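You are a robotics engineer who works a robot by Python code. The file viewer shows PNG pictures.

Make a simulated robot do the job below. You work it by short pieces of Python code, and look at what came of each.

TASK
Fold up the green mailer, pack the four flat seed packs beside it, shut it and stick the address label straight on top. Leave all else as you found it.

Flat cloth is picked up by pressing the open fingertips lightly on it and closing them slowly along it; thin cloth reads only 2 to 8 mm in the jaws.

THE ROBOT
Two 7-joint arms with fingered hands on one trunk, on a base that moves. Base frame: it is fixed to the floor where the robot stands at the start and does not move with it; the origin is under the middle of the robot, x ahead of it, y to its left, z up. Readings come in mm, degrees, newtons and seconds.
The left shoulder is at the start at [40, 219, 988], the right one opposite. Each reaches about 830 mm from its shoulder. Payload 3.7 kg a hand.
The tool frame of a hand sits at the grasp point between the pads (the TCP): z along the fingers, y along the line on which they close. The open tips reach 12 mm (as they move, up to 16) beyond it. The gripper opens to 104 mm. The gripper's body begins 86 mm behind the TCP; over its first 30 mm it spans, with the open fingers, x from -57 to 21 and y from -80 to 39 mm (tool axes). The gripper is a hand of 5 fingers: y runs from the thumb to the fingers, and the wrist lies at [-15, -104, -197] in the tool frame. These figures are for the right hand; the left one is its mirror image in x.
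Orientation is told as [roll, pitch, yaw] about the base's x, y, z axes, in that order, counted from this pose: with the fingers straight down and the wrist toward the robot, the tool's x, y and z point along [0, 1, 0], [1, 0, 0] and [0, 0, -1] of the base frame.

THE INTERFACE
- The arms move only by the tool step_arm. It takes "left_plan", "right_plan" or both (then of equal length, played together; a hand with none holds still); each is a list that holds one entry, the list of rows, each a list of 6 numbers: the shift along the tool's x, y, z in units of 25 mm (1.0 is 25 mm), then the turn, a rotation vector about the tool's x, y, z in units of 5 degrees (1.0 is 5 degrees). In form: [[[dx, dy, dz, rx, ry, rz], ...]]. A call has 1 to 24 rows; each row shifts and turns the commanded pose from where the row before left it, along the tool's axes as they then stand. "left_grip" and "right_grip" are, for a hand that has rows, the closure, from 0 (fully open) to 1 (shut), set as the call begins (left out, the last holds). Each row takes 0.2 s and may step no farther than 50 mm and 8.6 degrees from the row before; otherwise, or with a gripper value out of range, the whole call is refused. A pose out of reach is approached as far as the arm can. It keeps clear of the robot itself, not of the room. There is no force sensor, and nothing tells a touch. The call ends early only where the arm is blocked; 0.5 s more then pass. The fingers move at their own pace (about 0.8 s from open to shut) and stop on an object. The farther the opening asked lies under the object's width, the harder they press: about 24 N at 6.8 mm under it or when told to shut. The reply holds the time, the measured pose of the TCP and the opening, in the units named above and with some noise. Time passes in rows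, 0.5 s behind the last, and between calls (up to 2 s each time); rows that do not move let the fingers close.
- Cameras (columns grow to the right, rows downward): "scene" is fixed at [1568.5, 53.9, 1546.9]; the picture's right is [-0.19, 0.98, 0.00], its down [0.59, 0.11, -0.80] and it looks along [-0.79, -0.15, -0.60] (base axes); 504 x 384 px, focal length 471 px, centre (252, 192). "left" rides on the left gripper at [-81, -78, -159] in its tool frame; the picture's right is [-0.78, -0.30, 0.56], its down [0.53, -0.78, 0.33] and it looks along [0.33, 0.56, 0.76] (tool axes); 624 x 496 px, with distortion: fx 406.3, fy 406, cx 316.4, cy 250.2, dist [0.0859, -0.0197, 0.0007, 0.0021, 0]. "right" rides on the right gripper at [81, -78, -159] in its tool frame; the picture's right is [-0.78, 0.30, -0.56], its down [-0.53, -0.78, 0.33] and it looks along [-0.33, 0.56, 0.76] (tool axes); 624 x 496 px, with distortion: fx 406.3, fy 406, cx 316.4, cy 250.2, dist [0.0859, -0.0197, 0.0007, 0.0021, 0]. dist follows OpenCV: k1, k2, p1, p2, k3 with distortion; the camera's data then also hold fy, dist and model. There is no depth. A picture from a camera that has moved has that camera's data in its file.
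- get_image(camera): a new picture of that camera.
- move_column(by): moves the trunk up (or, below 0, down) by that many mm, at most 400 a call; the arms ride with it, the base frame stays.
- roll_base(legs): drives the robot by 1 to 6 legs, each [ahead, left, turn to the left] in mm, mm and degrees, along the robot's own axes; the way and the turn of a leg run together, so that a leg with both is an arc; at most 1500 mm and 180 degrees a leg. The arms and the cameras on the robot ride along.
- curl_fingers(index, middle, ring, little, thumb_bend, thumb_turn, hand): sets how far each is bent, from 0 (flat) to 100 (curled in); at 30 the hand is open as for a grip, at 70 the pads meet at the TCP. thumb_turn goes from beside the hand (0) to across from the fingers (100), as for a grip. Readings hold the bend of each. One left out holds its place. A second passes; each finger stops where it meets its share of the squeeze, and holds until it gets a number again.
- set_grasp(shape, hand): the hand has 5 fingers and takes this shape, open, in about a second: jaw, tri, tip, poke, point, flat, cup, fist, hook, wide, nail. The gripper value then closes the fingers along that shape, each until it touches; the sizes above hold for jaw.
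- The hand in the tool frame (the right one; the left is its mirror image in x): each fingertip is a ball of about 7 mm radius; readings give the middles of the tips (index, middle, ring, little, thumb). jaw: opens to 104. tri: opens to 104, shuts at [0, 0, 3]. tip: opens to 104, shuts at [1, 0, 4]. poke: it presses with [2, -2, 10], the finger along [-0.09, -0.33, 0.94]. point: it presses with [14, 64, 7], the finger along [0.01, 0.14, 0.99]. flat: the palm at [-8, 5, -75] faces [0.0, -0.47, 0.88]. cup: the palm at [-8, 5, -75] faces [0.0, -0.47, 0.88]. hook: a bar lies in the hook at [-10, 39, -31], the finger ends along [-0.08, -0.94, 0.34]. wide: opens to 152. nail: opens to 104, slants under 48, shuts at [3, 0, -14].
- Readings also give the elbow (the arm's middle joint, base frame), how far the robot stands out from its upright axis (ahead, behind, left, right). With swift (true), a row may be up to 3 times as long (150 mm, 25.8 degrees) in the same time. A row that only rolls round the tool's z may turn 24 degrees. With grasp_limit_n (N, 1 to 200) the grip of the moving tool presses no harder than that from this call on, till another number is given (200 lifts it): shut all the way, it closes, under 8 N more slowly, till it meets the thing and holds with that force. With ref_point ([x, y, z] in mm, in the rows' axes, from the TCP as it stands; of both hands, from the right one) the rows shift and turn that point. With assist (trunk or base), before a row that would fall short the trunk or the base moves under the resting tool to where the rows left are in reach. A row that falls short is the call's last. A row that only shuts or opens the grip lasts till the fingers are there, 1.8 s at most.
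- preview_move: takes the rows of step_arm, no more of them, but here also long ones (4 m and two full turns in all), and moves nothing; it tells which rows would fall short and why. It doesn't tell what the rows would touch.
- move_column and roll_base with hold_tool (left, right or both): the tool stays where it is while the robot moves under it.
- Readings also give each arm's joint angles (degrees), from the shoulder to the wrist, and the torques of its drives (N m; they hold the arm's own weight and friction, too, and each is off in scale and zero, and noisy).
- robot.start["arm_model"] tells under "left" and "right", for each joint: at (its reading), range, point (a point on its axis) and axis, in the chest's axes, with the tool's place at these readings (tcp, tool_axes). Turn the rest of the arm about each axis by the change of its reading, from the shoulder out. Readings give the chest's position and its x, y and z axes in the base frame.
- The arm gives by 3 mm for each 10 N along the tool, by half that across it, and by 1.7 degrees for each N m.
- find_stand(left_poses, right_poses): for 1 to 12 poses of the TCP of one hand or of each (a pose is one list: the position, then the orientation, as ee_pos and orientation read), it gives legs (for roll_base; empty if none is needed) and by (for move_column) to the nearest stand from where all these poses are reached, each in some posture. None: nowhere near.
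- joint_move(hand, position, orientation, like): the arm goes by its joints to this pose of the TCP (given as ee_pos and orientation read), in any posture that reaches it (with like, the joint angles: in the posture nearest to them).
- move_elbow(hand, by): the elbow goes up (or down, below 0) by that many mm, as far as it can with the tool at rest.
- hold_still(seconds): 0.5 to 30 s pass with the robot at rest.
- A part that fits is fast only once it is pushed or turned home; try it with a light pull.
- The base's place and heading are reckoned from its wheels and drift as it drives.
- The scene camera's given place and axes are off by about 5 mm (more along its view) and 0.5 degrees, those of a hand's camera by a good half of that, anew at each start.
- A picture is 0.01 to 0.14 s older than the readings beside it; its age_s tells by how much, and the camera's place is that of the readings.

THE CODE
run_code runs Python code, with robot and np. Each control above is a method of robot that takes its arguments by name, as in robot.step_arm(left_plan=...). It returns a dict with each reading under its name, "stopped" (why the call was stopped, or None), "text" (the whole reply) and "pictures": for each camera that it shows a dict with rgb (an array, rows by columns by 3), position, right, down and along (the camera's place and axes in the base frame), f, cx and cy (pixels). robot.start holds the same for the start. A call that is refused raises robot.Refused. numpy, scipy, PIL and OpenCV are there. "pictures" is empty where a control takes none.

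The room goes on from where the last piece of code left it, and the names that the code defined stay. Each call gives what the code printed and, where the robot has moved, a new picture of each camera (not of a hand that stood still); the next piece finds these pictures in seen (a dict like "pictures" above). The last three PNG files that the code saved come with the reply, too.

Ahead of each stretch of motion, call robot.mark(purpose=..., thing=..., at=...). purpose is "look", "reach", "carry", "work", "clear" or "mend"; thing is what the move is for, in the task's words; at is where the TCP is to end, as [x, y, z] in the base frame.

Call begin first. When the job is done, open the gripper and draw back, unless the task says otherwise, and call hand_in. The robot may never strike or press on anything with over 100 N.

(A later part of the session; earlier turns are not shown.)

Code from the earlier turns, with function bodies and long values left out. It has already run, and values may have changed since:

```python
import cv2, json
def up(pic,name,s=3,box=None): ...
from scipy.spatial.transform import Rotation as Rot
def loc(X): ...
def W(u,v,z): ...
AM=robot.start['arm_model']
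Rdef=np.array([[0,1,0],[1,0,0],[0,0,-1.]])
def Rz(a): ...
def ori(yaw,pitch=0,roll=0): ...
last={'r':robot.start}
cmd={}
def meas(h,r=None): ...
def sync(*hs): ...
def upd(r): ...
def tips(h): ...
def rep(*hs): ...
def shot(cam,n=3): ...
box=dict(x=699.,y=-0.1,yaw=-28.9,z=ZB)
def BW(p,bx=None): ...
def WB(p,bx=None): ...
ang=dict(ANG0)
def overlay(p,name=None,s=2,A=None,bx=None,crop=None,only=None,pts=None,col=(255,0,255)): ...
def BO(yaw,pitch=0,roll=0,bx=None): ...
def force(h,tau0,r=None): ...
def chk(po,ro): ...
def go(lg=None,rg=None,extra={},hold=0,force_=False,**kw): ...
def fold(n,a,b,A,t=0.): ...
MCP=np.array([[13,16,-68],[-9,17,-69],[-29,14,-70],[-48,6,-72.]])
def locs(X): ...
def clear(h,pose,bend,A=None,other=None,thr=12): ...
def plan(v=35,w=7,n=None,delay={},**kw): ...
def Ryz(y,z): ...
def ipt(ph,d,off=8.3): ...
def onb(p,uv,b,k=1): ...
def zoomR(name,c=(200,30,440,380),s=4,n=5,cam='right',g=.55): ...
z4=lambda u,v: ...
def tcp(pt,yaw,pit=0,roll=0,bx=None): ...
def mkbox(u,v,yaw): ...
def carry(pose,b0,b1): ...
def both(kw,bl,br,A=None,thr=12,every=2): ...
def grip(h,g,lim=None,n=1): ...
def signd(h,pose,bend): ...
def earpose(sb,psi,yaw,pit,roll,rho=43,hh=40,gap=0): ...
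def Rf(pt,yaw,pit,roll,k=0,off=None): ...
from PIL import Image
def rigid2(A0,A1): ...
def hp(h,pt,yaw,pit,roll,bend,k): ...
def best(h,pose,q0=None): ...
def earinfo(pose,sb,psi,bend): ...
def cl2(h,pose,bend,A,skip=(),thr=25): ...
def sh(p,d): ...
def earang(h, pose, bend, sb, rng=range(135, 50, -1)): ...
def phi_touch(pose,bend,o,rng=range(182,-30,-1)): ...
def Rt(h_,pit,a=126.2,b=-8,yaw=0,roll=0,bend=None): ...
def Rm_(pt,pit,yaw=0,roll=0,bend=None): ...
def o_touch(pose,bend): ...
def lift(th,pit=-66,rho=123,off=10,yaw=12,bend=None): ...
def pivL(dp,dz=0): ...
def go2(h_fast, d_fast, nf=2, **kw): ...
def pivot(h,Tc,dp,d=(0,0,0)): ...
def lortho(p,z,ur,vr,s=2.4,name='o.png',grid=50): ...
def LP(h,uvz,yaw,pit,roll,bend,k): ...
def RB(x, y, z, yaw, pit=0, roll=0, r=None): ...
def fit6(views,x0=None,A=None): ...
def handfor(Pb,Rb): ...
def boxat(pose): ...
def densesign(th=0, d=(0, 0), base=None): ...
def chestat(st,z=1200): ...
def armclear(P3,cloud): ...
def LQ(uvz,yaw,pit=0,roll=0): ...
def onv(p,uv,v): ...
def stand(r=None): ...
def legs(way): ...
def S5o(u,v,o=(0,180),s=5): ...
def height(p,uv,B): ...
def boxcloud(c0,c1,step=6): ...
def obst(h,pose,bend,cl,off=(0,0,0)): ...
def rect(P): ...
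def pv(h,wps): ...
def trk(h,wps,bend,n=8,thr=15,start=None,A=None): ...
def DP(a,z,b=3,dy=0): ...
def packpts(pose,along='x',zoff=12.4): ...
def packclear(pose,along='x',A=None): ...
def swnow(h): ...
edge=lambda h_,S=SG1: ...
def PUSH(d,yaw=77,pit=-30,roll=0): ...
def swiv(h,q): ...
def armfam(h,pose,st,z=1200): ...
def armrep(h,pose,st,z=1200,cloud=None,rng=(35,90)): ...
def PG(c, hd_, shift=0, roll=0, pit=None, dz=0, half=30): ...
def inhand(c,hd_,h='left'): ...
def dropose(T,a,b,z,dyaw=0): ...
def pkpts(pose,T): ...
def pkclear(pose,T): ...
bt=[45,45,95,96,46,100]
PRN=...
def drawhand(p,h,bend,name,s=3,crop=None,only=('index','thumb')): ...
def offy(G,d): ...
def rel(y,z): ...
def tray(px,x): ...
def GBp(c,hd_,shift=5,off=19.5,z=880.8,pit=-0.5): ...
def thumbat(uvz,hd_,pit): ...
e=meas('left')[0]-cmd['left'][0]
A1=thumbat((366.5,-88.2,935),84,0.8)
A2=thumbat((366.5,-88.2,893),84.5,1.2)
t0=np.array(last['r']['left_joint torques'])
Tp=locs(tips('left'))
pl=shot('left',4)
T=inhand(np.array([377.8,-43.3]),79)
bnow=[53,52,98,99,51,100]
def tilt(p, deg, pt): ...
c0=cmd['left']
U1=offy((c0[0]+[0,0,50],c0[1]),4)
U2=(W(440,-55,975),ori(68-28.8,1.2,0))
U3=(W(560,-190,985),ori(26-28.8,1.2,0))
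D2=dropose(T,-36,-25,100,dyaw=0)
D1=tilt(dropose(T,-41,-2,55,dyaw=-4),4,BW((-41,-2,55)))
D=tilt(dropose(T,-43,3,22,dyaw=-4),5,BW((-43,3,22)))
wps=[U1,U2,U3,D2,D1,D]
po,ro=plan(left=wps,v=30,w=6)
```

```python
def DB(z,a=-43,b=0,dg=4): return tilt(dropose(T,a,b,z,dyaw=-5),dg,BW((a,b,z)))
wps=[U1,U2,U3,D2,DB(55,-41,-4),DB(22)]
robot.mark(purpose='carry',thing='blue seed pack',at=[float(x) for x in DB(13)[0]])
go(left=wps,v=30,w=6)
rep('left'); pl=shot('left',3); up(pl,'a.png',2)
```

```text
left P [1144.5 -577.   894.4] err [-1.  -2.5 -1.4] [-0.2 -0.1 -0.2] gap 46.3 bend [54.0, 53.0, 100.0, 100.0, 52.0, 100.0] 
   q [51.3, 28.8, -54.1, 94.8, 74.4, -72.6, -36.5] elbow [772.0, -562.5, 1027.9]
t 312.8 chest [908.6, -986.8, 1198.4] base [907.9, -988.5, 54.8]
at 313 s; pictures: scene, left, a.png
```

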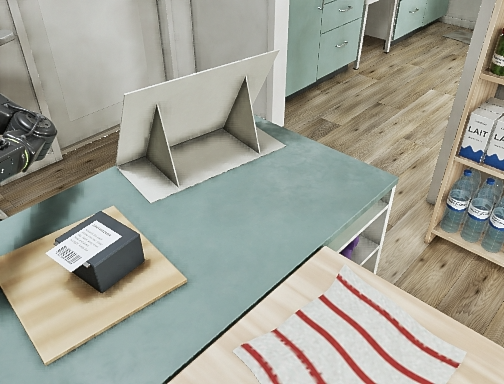

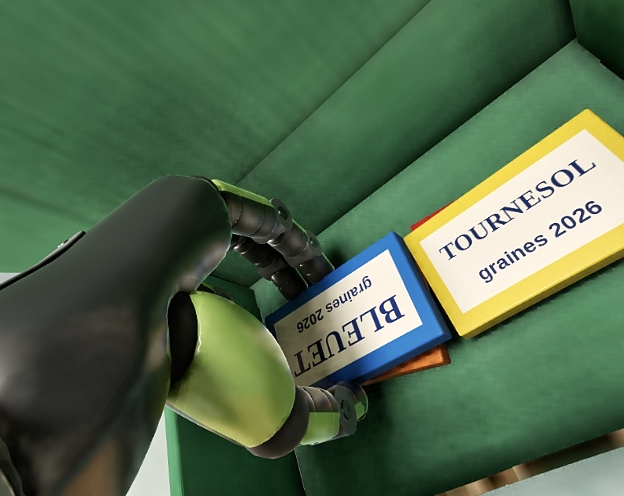

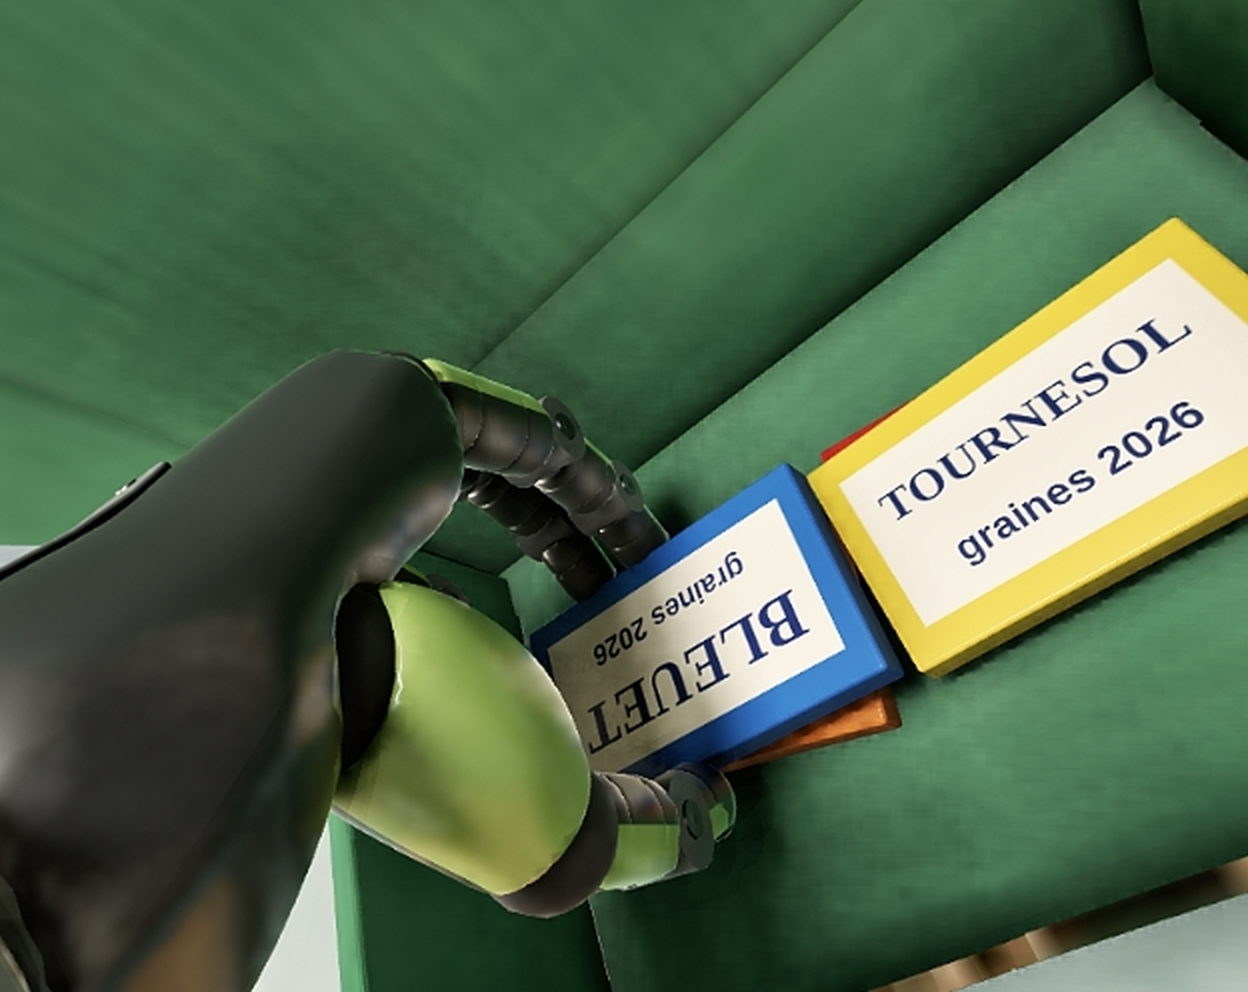

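```python
go(left=[DB(19,-46),DB(14.5,-46)],n=3)
robot.mark(purpose='clear',thing='blue seed pack',at=[float(x) for x in dropose(T,-25,-30,110)[0]])
grip('left',0.40,n=1)
go(left=[DB(55,-42,-4),dropose(T,-25,-30,110,dyaw=0)],v=25)
rep('left'); pl=shot('left',5); up(pl,'a.png',2); pr=shot('right',5); up(pr,'b.png',2)
```

```text
left P [1108.2 -573.4  983.3] err [-2.2 -0.2  0.1] [ 0.2 -0.1 -0. ] gap 63.1 bend [46.0, 46.0, 95.0, 96.0, 46.0, 99.0] 
   q [57.5, 33.8, -48.2, 103.0, 81.6, -82.4, -24.0] elbow [753.4, -539.6, 1064.6]
t 317.0 chest [908.5, -986.6, 1198.4] base [907.9, -988.5, 54.8]
at 317 s; pictures: scene, left, a.png, b.png
```

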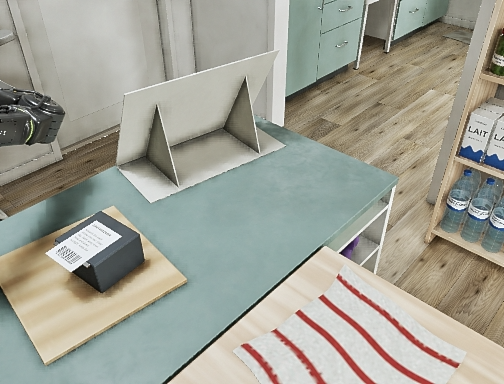

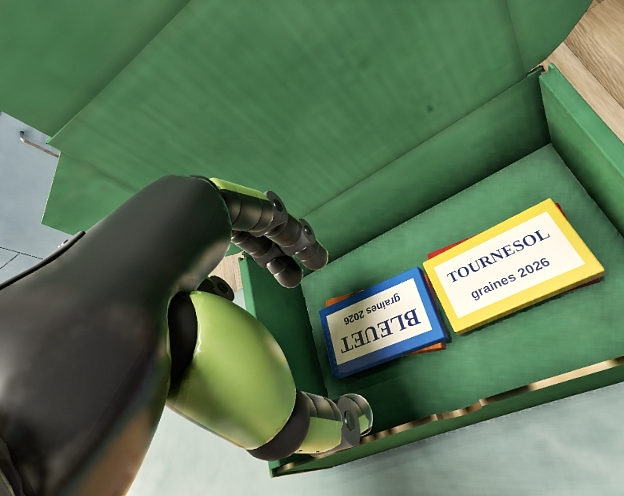

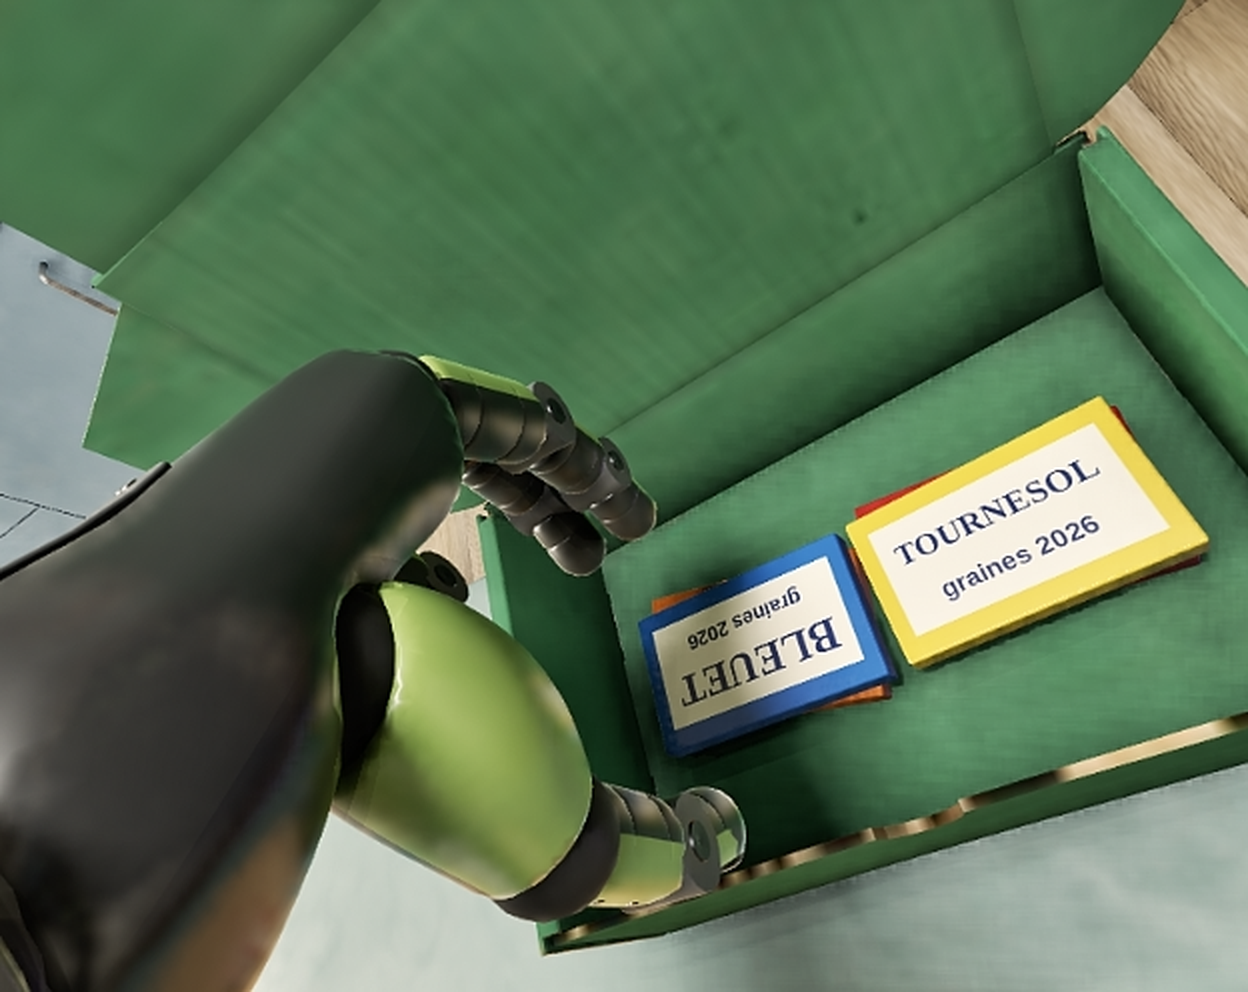

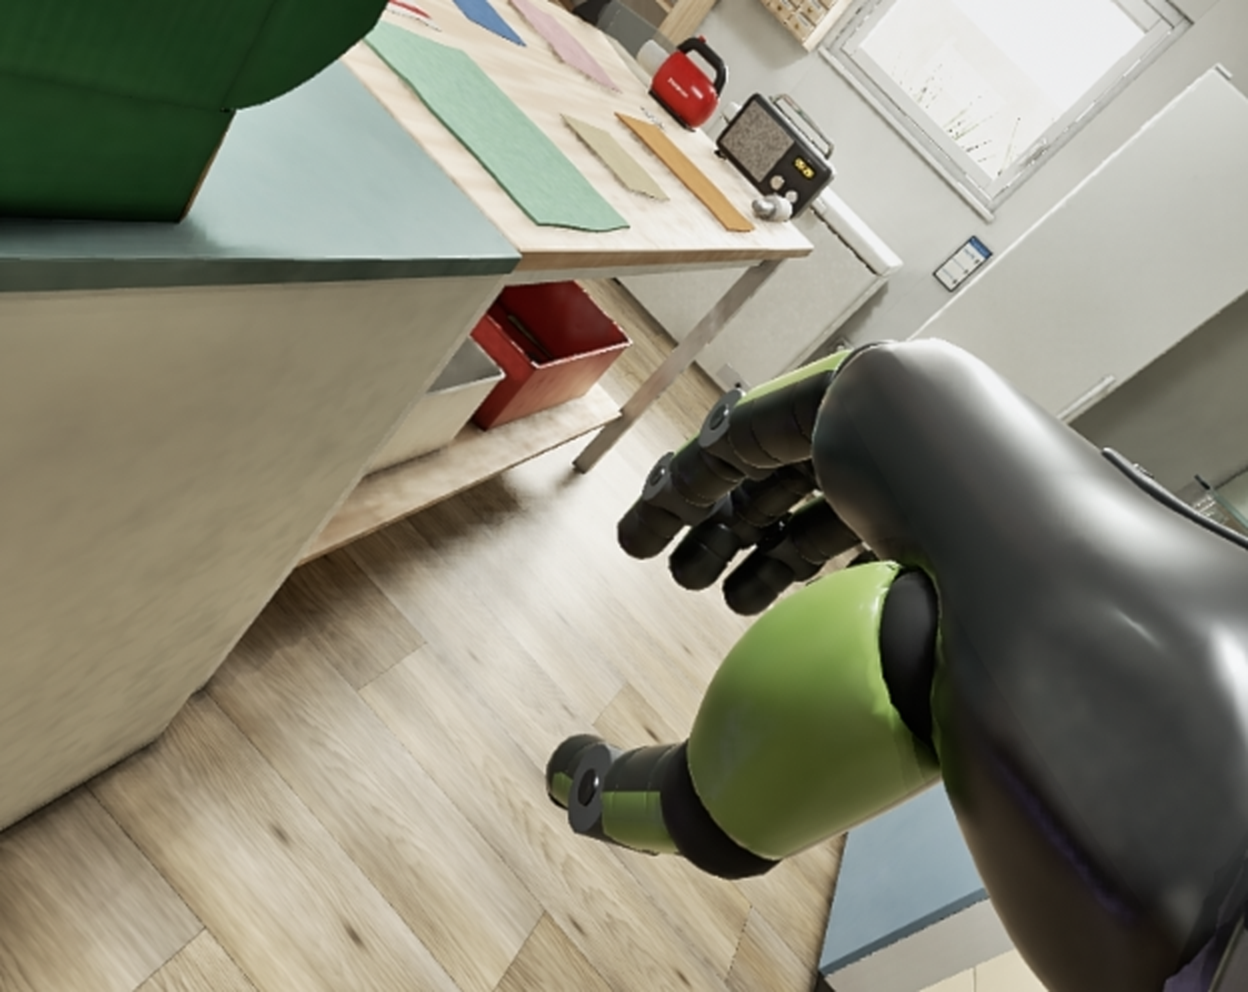

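```python
print(ang,box)
overlay(pl,'a.png',2); overlay(pr,'b.png',2)
```

```text
{'F': 90.5, 'B': 90, 'eFN': 90, 'eFF': 90, 'eBN': 90, 'eBF': 90, 'oN': 90, 'rN': 90, 'iN': 90, 'oF': 90, 'rF': 90, 'iF': 90, 'lid': -1.9686013345930042, 'dN': 1, 'dF': 0, 'tuck': 0} {'x': 1114.0, 'y': -615.1, 'yaw': -120.7, 'z': 863.3}
at 317 s; pictures: a.png, b.png
```

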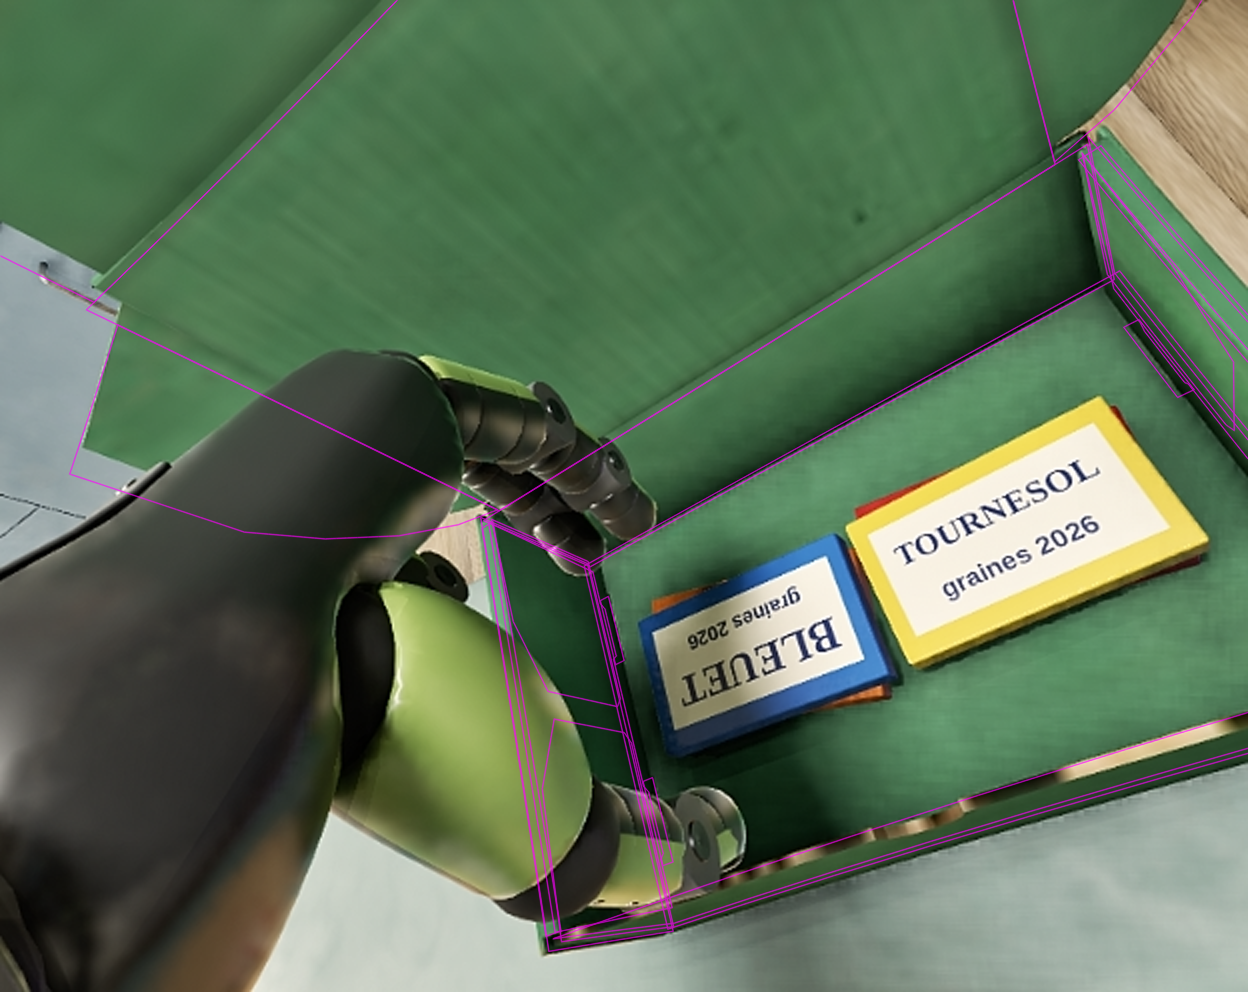

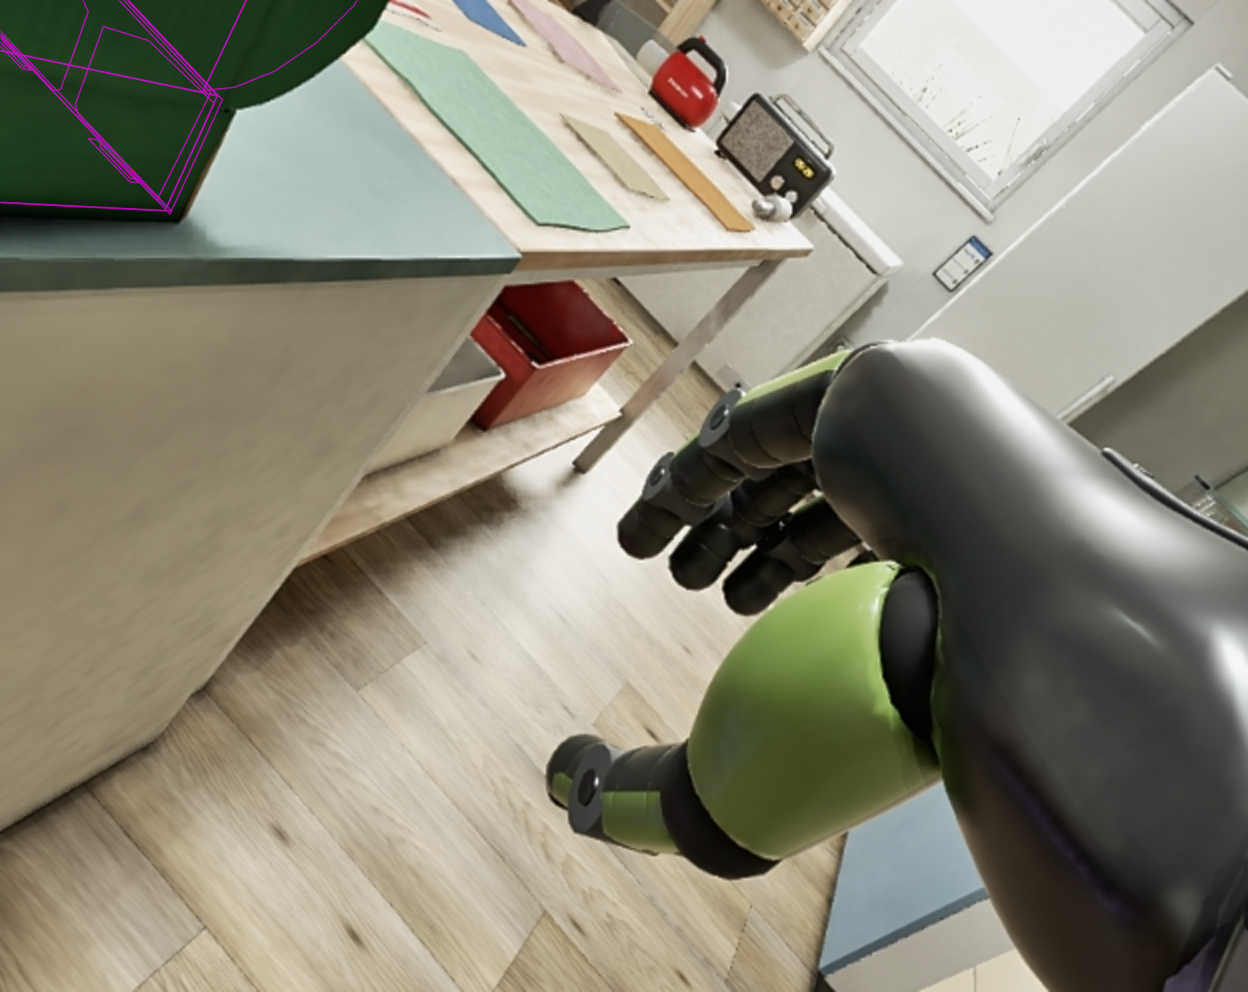

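```python
print([l for l in robot.start['text'].split('\n') if 'trunk' in l or 'column' in l or 'stands' in l][:5]); print([l for l in last['r']['text'].split('\n') if 'trunk' in l or 'stands' in l])
print(AM['left']['range'],AM['right']['range'],AM['left']['point'][:2], MCP)
def rotA(deg): return Rot.from_rotvec(Rz(box['yaw'])@np.array([1.,0,0])*np.radians(deg)).as_matrix()   # +: like the lid closing
def HSL(eta,pd=0,pron=0):
    e=np.radians(eta); R=Ryz((-np.cos(e),-np.sin(e),0),(-np.sin(e),np.cos(e),0)); return rotA(-pd)@R@Rot.from_euler('z',pron,degrees=True).as_matrix()
def HSR(ze,pd=0,pron=0):
    e=np.radians(ze); R=Ryz((np.cos(e),np.sin(e),0),(-np.sin(e),np.cos(e),0)); return rotA(pd)@R@Rot.from_euler('z',-pron,degrees=True).as_matrix()
def at(R,off,pt): return (BW(pt)-R@np.array(off,float),R)
def fpt(n,d,s,th,ph,t=0.):
    A={**ang,'lid':th,'d'+n:ph}; return fold('d',(104.3+d)*(1 if n=='F' else -1),143+s,A,t-1.2)
print(fpt('N',61,105,-3,0),fpt('N',61,105,-3,100),fpt('N',61,105,45,100),fpt('F',48,105,-3,0,-9.3),fpt('F',48,105,45,100,-9.3))
print(WB(BW((0,0,0))+HSL(0,28)[:,2]),WB(BW((0,0,0))+HSL(0,0,30)[:,1]),WB(BW((0,0,0))+HSR(180,28)[:,2]),WB(BW((0,0,0))+HSR(180,0,30)[:,1]))
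```

```text
['trunk travel left (down, up): [-225.0, 246.0]', 'stands out: [575.0, 428.0, 493.0, 461.0]']
['trunk travel left (down, up): [-436.0, 35.0]', 'stands out: [519.0, 318.0, 460.0, 533.0]']
[[-66.0, 170.0], [-23.0, 147.0], [-147.0, 147.0], [2.0, 144.0], [-164.0, 164.0], [-115.0, 115.0], [-172.0, 172.0]] [[-66.0, 170.0], [-23.0, 147.0], [-147.0, 147.0], [2.0, 144.0], [-164.0, 164.0], [-115.0, 115.0], [-172.0, 172.0]] [[39.0, 150.3, 0.7], [39.0, 218.8, 0.7]] [[ 13.  16. -68.]
 [ -9.  17. -69.]
 [-29.  14. -70.]
 [-48.   6. -72.]]
[-165.3   79.   173.2] [-93.7  19.  176.3] [-93.7 -43.2 100.1] [152.3  88.3 172.7] [105.1 -35.3 108. ]
[-0.   0.9 -0.5] [-0.9 -0.   0.5] [ 0.  -0.9 -0.5] [-0.9 -0.   0.5]
at 317 s; pictures: none, as the robot has not moved
```

```python
CL=(-7,33.8,-7.8); CR=(10.4,96,-24)
def tpt(r,th,ps,a=0,t=0.): return fold('tuck',a,287+r,{**ang,'lid':th,'tuck':ps},t-1.2)
KL=dict(Ls=at(HSL(-13),CL,fpt('N',61,110,-3,0)),Lm=at(HSL(13),CL,fpt('N',61,110,-3,45)),Le=at(HSL(8),CL,fpt('N',61,110,0,98)),Lf=at(HSL(5,28),CL,fpt('N',61,110,45,98)),
        Lt0=at(BO(100,-5),(11,29,-4),tpt(62,68,0,a=10)),Lt1=at(BO(100,-5),(11,44,-30),tpt(30,70,110,a=10)))
KR=dict(Rs=at(HSR(205,10),CR,fpt('F',48,108,-3,0,-9.3)),Re=at(HSR(195,10),CR,fpt('F',48,108,0,98,-9.3)),Rf=at(HSR(195,25),CR,fpt('F',48,108,45,98,-9.3)),
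        Rb0=at(BO(90+160,-35),(0,-60,2),(15,84,55)),Rb1=at(BO(90+160,-12),(0,-60,2),(15,84,55)))
for k,p in {**KL,**KR}.items(): print(k,loc(p[0]).round(),'wrist',loc(p[0]+p[1]@np.array([15 if k[0]=='L' else -15,-104,-197.])).round())
import time; t_=time.time()
for st in ((660,-764,83.6),(640,-830,70),(620,-830,60),(600,-800,60),(660,-840,84)):
    print(st,{k:armrep('left',p,st,rng=(20,90)) for k,p in KL.items()},{k:armrep('right',p,st,rng=(20,90)) for k,p in KR.items()},round(time.time()-t_))
```

```text
Ls [ 745. -209. 1034.] wrist [ 528. -259. 1019.]
Lm [ 716. -223. 1037.] wrist [ 543. -363. 1022.]
Le [ 689. -275. 1035.] wrist [ 504. -399. 1020.]
Lf [ 623. -273.  955.] wrist [ 446. -388. 1030.]
Lt0 [ 517. -358. 1002.] wrist [ 395. -360. 1189.]
Lt1 [ 560. -362.  917.] wrist [ 438. -364. 1104.]
Rs [ 762. -590. 1032.] wrist [ 983. -609. 1056.]
Re [ 683. -544. 1030.] wrist [ 897. -600. 1053.]
Rf [ 623. -542.  965.] wrist [ 824. -598. 1043.]
Rb0 [ 700. -337.  954.] wrist [ 890. -397. 1056.]
Rb1 [ 691. -333.  933.] wrist [ 829. -373. 1104.]
(660, -764, 83.6) {'Ls': (48, 119), 'Lm': (37, 110), 'Le': (28, 121), 'Lf': (28, 128), 'Lt0': (25, 132), 'Lt1': (26, 130)} {'Rs': None, 'Re': None, 'Rf': None, 'Rb0': (33, 645), 'Rb1': (36, 580)} 3
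(640, -830, 70) {'Ls': (51, 134), 'Lm': (40, 124), 'Le': (31, 133), 'Lf': (31, 135), 'Lt0': (29, 139), 'Lt1': (30, 136)} {'Rs': (20, 785), 'Re': (17, 701), 'Rf': (18, 631), 'Rb0': (46, 645), 'Rb1': (36, 580)} 6
(620, -830, 60) {'Ls': (57, 109), 'Lm': (34, 102), 'Le': (25, 114), 'Lf': (25, 125), 'Lt0': (22, 128), 'Lt1': (23, 127)} {'Rs': (30, 785), 'Re': (25, 701), 'Rf': (25, 631), 'Rb0': (33, 645), 'Rb1': (24, 580)} 8
(600, -800, 60) {'Ls': (50, 77), 'Lm': (29, 68), 'Le': (20, 78), 'Lf': (19, 100), 'Lt0': (15, 99), 'Lt1': (17, 104)} {'Rs': (26, 785), 'Re': (20, 701), 'Rf': (19, 631), 'Rb0': (40, 645), 'Rb1': (31, 580)} 10
(660, -840, 84) {'Ls': (39, 190), 'Lm': (50, 170), 'Le': (44, 168), 'Lf': (45, 156), 'Lt0': (44, 153), 'Lt1': (45, 156)} {'Rs': (10, 785), 'Re': (8, 701), 'Rf': (11, 631), 'Rb0': (51, 645), 'Rb1': (53, 580)} 11
at 317 s; pictures: none, as the robot has not moved
```

```python
def armrep2(h,pose,st,z=1200,rng=(25,80)):
    F=[f for f in armfam(h,pose,st,z) if rng[0]<=f[0]<=rng[1]]
    if not F: return None
    f=max(F,key=lambda f:f[1]); return round(f[1]),round(f[0]),[int(x) for x in f[3]]
for ze,pd in ((195,10),(205,10),(205,25),(212,10)):
    p=at(HSR(ze,pd),CR,fpt('F',48,108,0,98,-9.3)); print(ze,pd,[armrep2('right',p,st) for st in ((640,-850,70),(620,-860,65))])
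for st in ((640,-850,70),(620,-860,65),(630,-880,68)):
    print(st,{k:armrep('left',p,st,rng=(25,80)) for k,p in KL.items()},{k:(armrep('right',p,st,rng=(25,80)) or [0])[0] for k,p in KR.items()})
def O6(p): 
    e=Rot.from_matrix(p[1]@Rdef.T).as_euler('xyz',degrees=True); return [*map(float,p[0]),*map(float,e)]
print(robot.find_stand(left_poses=[O6(p) for p in KL.values()],right_poses=[O6(p) for p in KR.values()])['text'])
```

```text
195 10 [(21, 26, [12, 19, -27, 123, 81, -59, 42]), (27, 79, [58, 42, -83, 116, 130, -18, 16])]
205 10 [(29, 77, [55, 44, -76, 114, 134, -29, 14]), (37, 64, [47, 36, -63, 107, 124, -43, 20])]
205 25 [(24, 29, [27, 18, -28, 119, 82, -79, 49]), (32, 78, [67, 39, -78, 112, 116, -40, 35])]
212 10 [(36, 63, [44, 38, -58, 108, 125, -49, 20]), (44, 50, [40, 27, -48, 100, 118, -63, 23])]
(640, -850, 70) {'Ls': (49, 153), 'Lm': (45, 140), 'Le': (35, 147), 'Lf': (36, 144), 'Lt0': (34, 144), 'Lt1': (35, 143)} {'Rs': 24, 'Re': 21, 'Rf': 22, 'Rb0': 42, 'Rb1': 33}
(620, -860, 65) {'Ls': (52, 143), 'Lm': (44, 131), 'Le': (34, 138), 'Lf': (34, 137), 'Lt0': (32, 139), 'Lt1': (33, 137)} {'Rs': 31, 'Re': 27, 'Rf': 28, 'Rb0': 34, 'Rb1': 25}
(630, -880, 68) {'Ls': (49, 172), 'Lm': (51, 155), 'Le': (41, 157), 'Lf': (41, 150), 'Lt0': (39, 148), 'Lt1': (40, 149)} {'Rs': 32, 'Re': 29, 'Rf': 30, 'Rb0': 34, 'Rb1': 25}
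legs: [[0.0, 75.0, 0.0], [0.0, 0.0, -15.0]]
by: 0.0
at 317 s; pictures: scene
```

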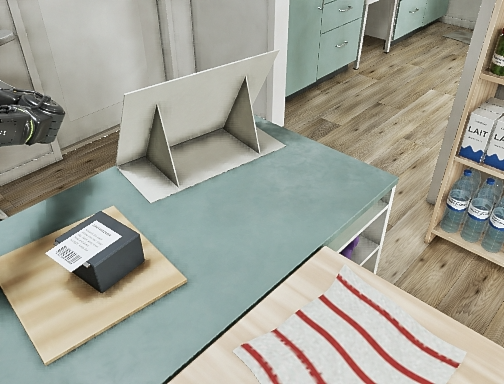

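```python
ST=(635,-865,69); lg_=legs([stand(),ST]); print(lg_)
robot.mark(purpose='reach',thing='dust flaps of the mailer lid',at=[float(x) for x in KL['Ls'][0]])
r=upd(robot.roll_base(legs=lg_,hold_tool='left')); print(r['stopped'],stand()); sync(); rep(); print(loc(cmd['left'][0]),loc(cmd['right'][0]))
```

```text
[[-104.7, 0.8, -14.6]]
None [ 634.6 -862.6   69.3]
left P [1107.2 -571.2  982.8] err [0. 0. 0.] [0. 0. 0.] gap 63.1 bend [46.0, 46.0, 95.0, 96.0, 46.0, 99.0] 
   q [57.2, 43.0, -41.8, 89.5, 84.2, -81.5, -32.2] elbow [753.8, -575.6, 1079.9]
right P [ 1357.  -1069.1  1009.5] err [0. 0. 0.] [0. 0. 0.] gap 46.5 bend [52.0, 52.0, 52.0, 52.0, 52.0, 100.0] 
   q [-17.3, 46.9, 37.3, 127.1, 83.0, -64.5, -21.0] elbow [1126.7, -1417.9, 995.3]
t 319.9 chest [837.7, -1061.4, 1198.3] base [837.5, -1062.6, 40.5]
[ 634.2 -302.1  982.8] [1092.9 -618.  1009.5]
at 320 s; pictures: scene, right, left
```

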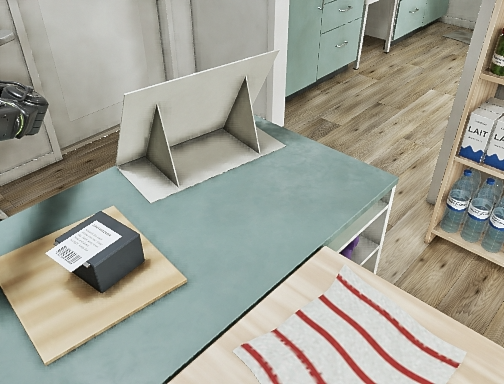

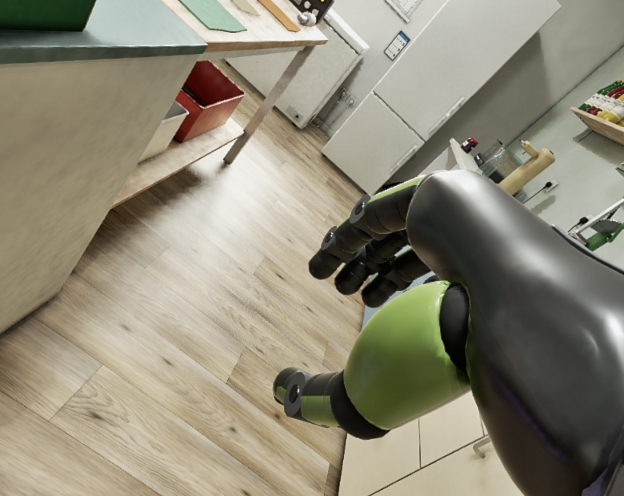

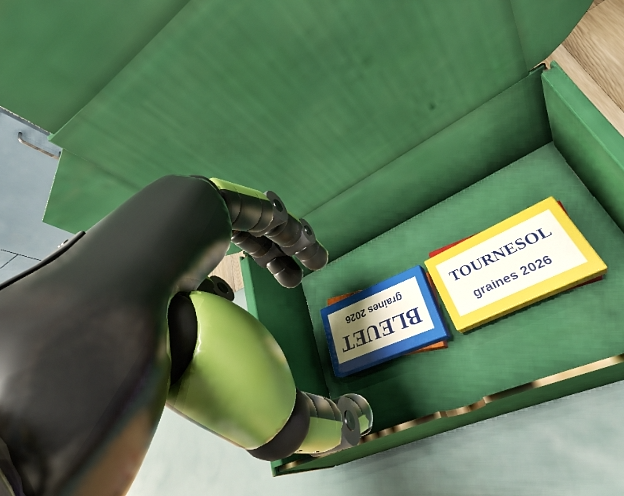

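```python
LP0=sh(at(HSL(-5),CL,fpt('N',61,110,-3,0)),(-16,-50,0))
RP0=at(HSR(209,10),CR,(158,125,176))
for h,p in (('left',LP0),('right',RP0)): print(h,np.degrees(Rot.from_matrix(p[1]@cmd[h][1].T).as_rotvec()),loc(p[0]))
def mid(h,p,t,d=(0,0,0)):
    a=cmd[h]; rv=Rot.from_matrix(p[1]@a[1].T).as_rotvec(); return (a[0]+(p[0]-a[0])*t+W(*d)-W(0,0,0),Rot.from_rotvec(rv*t).as_matrix()@a[1])
wl=[mid('left',LP0,.5,(-8,0,12)),LP0]; wr=[mid('right',RP0,.5,(10,110,10)),RP0]
po,ro=plan(left=wl,right=wr,v=35,w=8); print(chk(po,ro))
bt=[46,46,95,96,46,100]; br=[52]*5+[100]
for p,q in zip(po['left'],po['right']): print(WB(p[0]).round(),clear('left',p,bt,thr=25),obst('left',p,bt,PRN),'|',loc(q[0]).round(),loc(q[0]+q[1]@[-15,-104,-197.]).round(),clear('right',q,br,thr=30))
```

```text
left [-93.2 -24.7  62.2] [ 700.2 -191.5 1034.4]
right [-9.  84.7 28.6] [ 804.7 -595.7 1033.5]
(16, ['every row is in reach'])
[-38. -27. 123.] [] ('thumb2', 154) | [1084. -603. 1012.] [1136. -771. 1149.] []
[-45. -25. 129.] [] ('thumb2', 155) | [1065. -575. 1016.] [1134. -733. 1158.] []
[-53. -22. 135.] [] ('thumb2', 156) | [1045. -549. 1020.] [1130. -697. 1164.] []
[-60. -19. 141.] [] ('palm', 153) | [1025. -528. 1023.] [1127. -664. 1168.] []
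[-68. -16. 146.] [] ('palm', 143) | [1005. -511. 1026.] [1123. -635. 1170.] []
[-75. -13. 150.] [] ('palm', 134) | [ 987. -500. 1029.] [1120. -612. 1169.] []
[-83.  -9. 154.] [] ('palm', 124) | [ 971. -495. 1031.] [1119. -595. 1165.] []
[-90.  -5. 157.] [] ('palm', 115) | [ 959. -497. 1031.] [1120. -584. 1159.] []
[-98.  -1. 160.] [] ('palm', 106) | [ 947. -504. 1032.] [1121. -578. 1150.] []
[-105.    4.  163.] [] ('wrist', 93) | [ 931. -513. 1032.] [1117. -575. 1140.] []
[-113.    9.  165.] [] ('wrist', 79) | [ 912. -523. 1033.] [1108. -574. 1128.] []
[-120.   14.  167.] [] ('wrist', 67) | [ 891. -536. 1033.] [1095. -575. 1114.] []
[-128.   19.  169.] [] ('wrist', 57) | [ 868. -551. 1033.] [1079. -578. 1099.] []
[-136.   25.  170.] [] ('wrist', 51) | [ 843. -568. 1033.] [1060. -585. 1083.] []
[-143.   31.  171.] [] ('wrist', 48) | [ 818. -586. 1033.] [1039. -593. 1066.] []
[-147.   34.  171.] [] ('wrist', 49) | [ 805. -596. 1033.] [1027. -599. 1057.] []
at 320 s; pictures: scene
```

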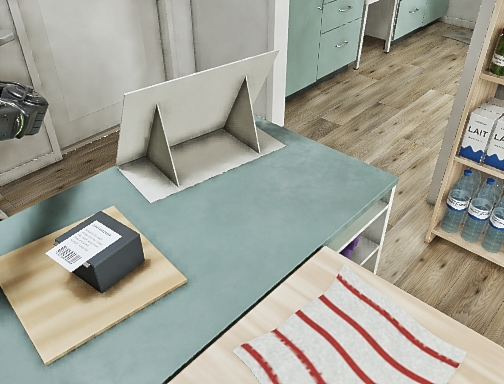

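```python
wr=[mid('right',RP0,.5,(5,30,5)),RP0]
robot.mark(purpose='reach',thing='dust flaps of the mailer lid',at=[float(x) for x in LP0[0]])
go(left=wl,right=wr,v=35,w=8)
r=upd(robot.curl_fingers(index=46,middle=46,ring=3,little=3,thumb_bend=8,thumb_turn=100,hand='left'))
r=upd(robot.curl_fingers(index=4,middle=100,ring=100,little=100,thumb_bend=60,hand='right'))
rep(); print(r['left_fingertips'],r['right_fingertips'])
pl=shot('left',5); pr=shot('right',5); overlay(pl,'a.png',2); overlay(pr,'b.png',2)
```

```text
left P [1217.6 -506.9 1036.2] err [-0.7 -0.8  1.8] [ 0.4 -0.2 -0.1] gap 94.0 bend [46.0, 46.0, 83.0, 86.0, 23.0, 95.0] 
   q [34.3, 30.3, -19.0, 75.3, 107.7, -32.6, 21.4] elbow [758.2, -642.7, 979.4]
right P [1115.  -912.1 1033.8] err [-0.2 -1.4  0.3] [ 0.  -0.3  0.3] gap 86.8 bend [14.0, 80.0, 79.0, 78.0, 61.0, 100.0] 
   q [19.3, 37.6, -20.6, 111.7, 117.4, -75.3, 24.4] elbow [1205.7, -1280.1, 961.5]
t 326.8 chest [837.9, -1059.7, 1198.5] base [837.5, -1062.5, 40.5]
[[-6.3, 38.0, 3.6], [11.0, 38.1, 4.2], [26.6, -0.5, -34.1], [38.3, -4.8, -45.9], [-1.4, -69.5, -2.7]] [[9.7, 80.2, -8.0], [-9.8, -10.4, -17.3], [-24.7, -9.9, -18.3], [-35.4, -6.8, -22.2], [0.8, -20.7, 2.8]]
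at 327 s; pictures: scene, right, left, a.png, b.png
```

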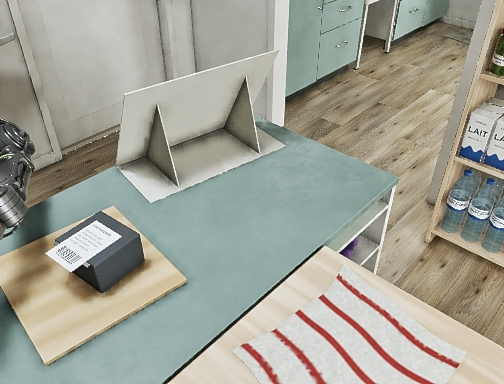

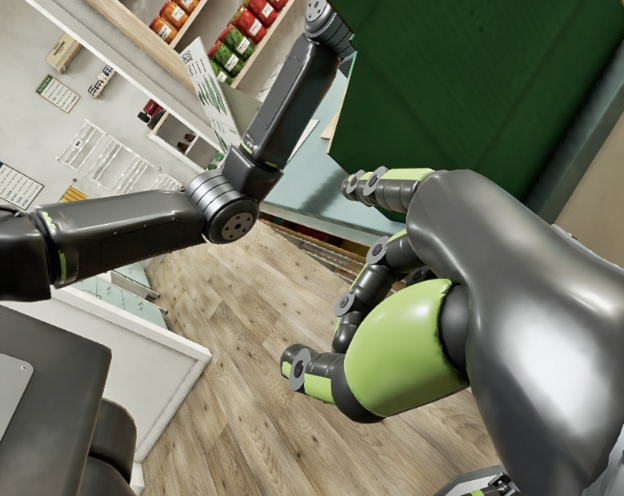

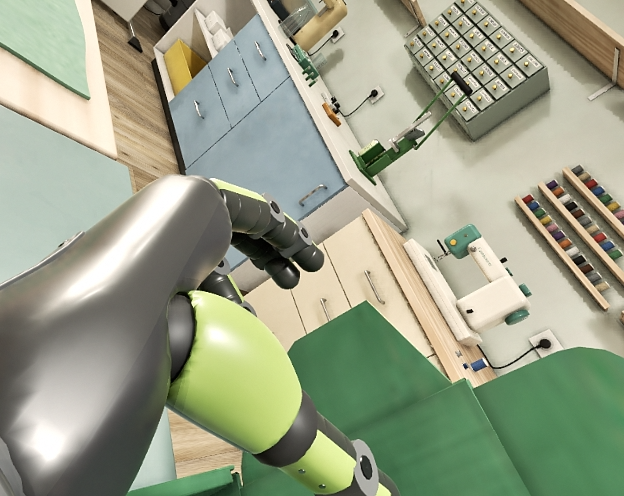

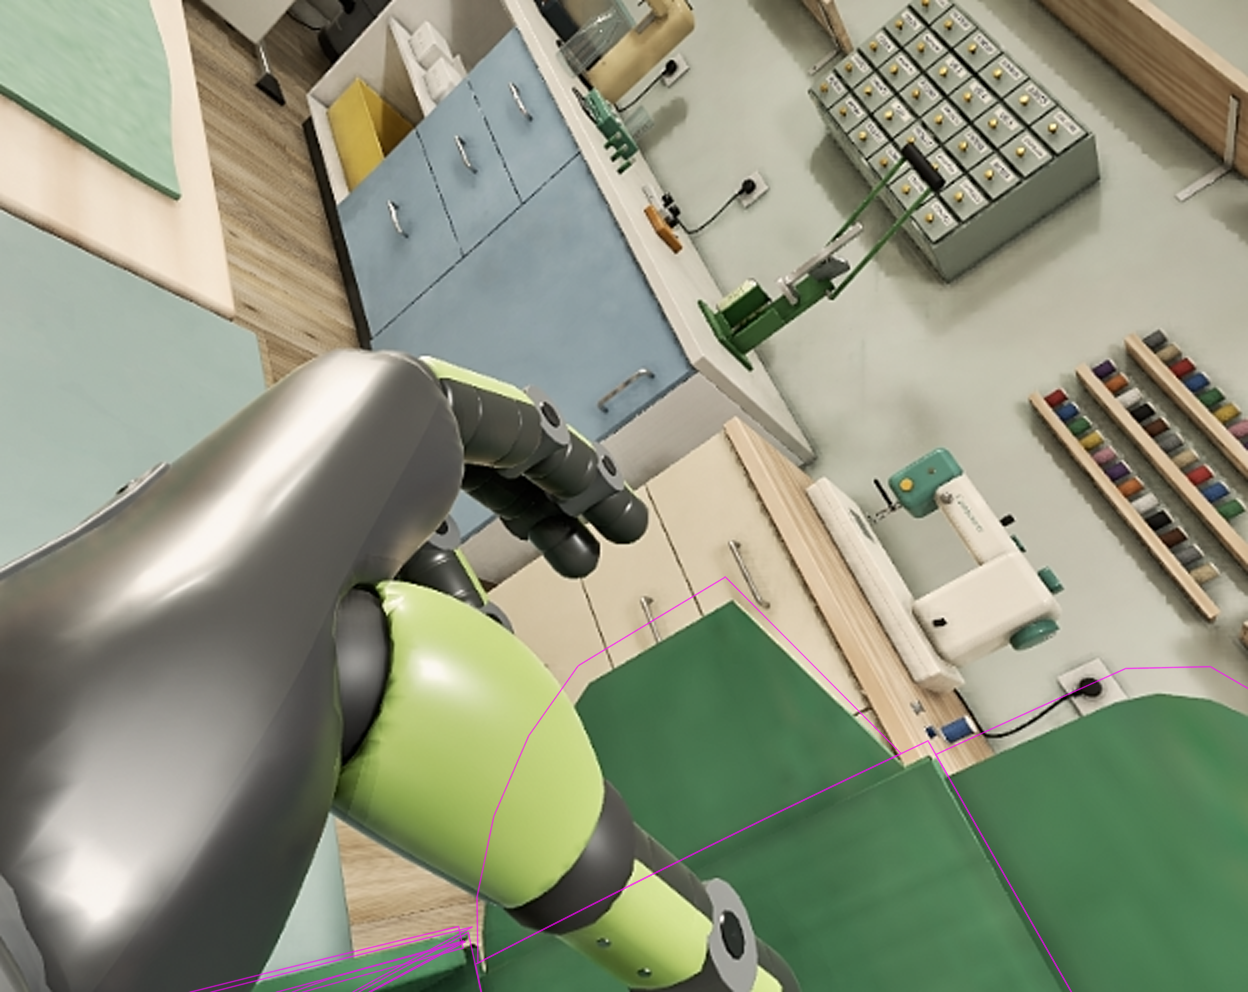

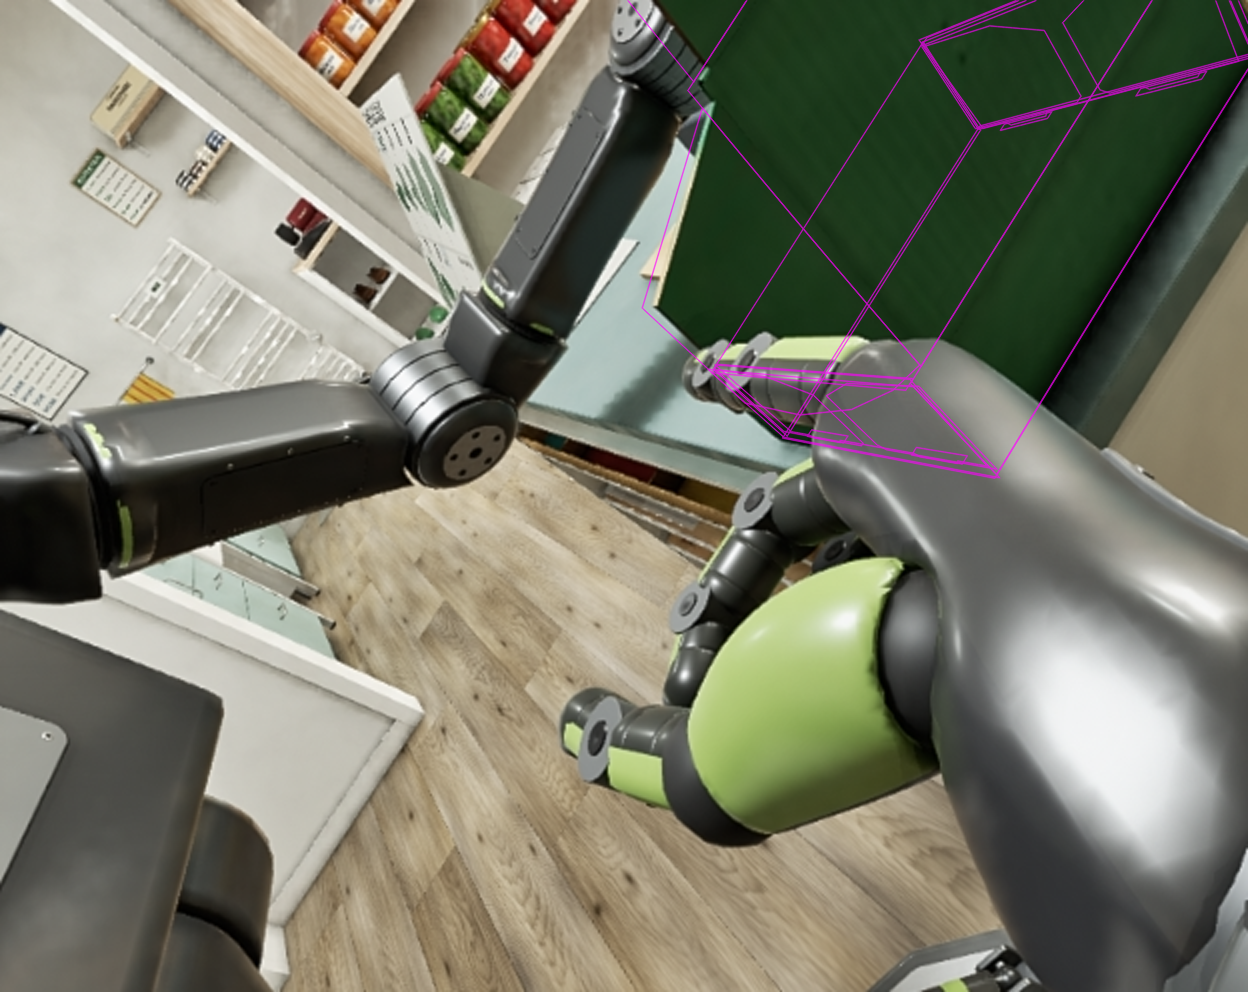

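```python
r=robot.get_image(camera='left'); print(r['text'][:1500]); up(r['pictures']['left'],'a.png',1.5)
```

```text
taken
at 327 s; pictures: a.png
```

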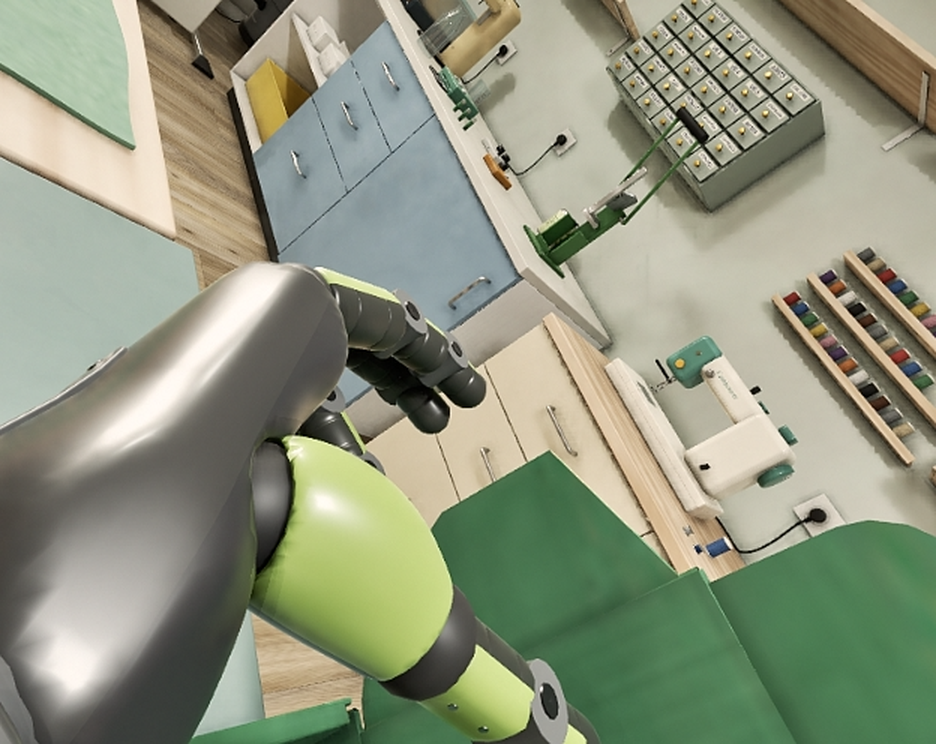

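```python
up(pl,'a.png',5,(220,280,500,496))
im=255*(pr['rgb'][0:260,300:624].astype(float)/255)**.6; Image.fromarray(cv2.resize(im.astype(np.uint8),None,fx=4,fy=4,interpolation=cv2.INTER_CUBIC)).save('b.png')
print(WB(pl['position']),WB(pr['position']))
```

```text
[ -78.9 -131.2  253.2] [247.  314.1 285.6]
at 327 s; pictures: a.png, b.png
```

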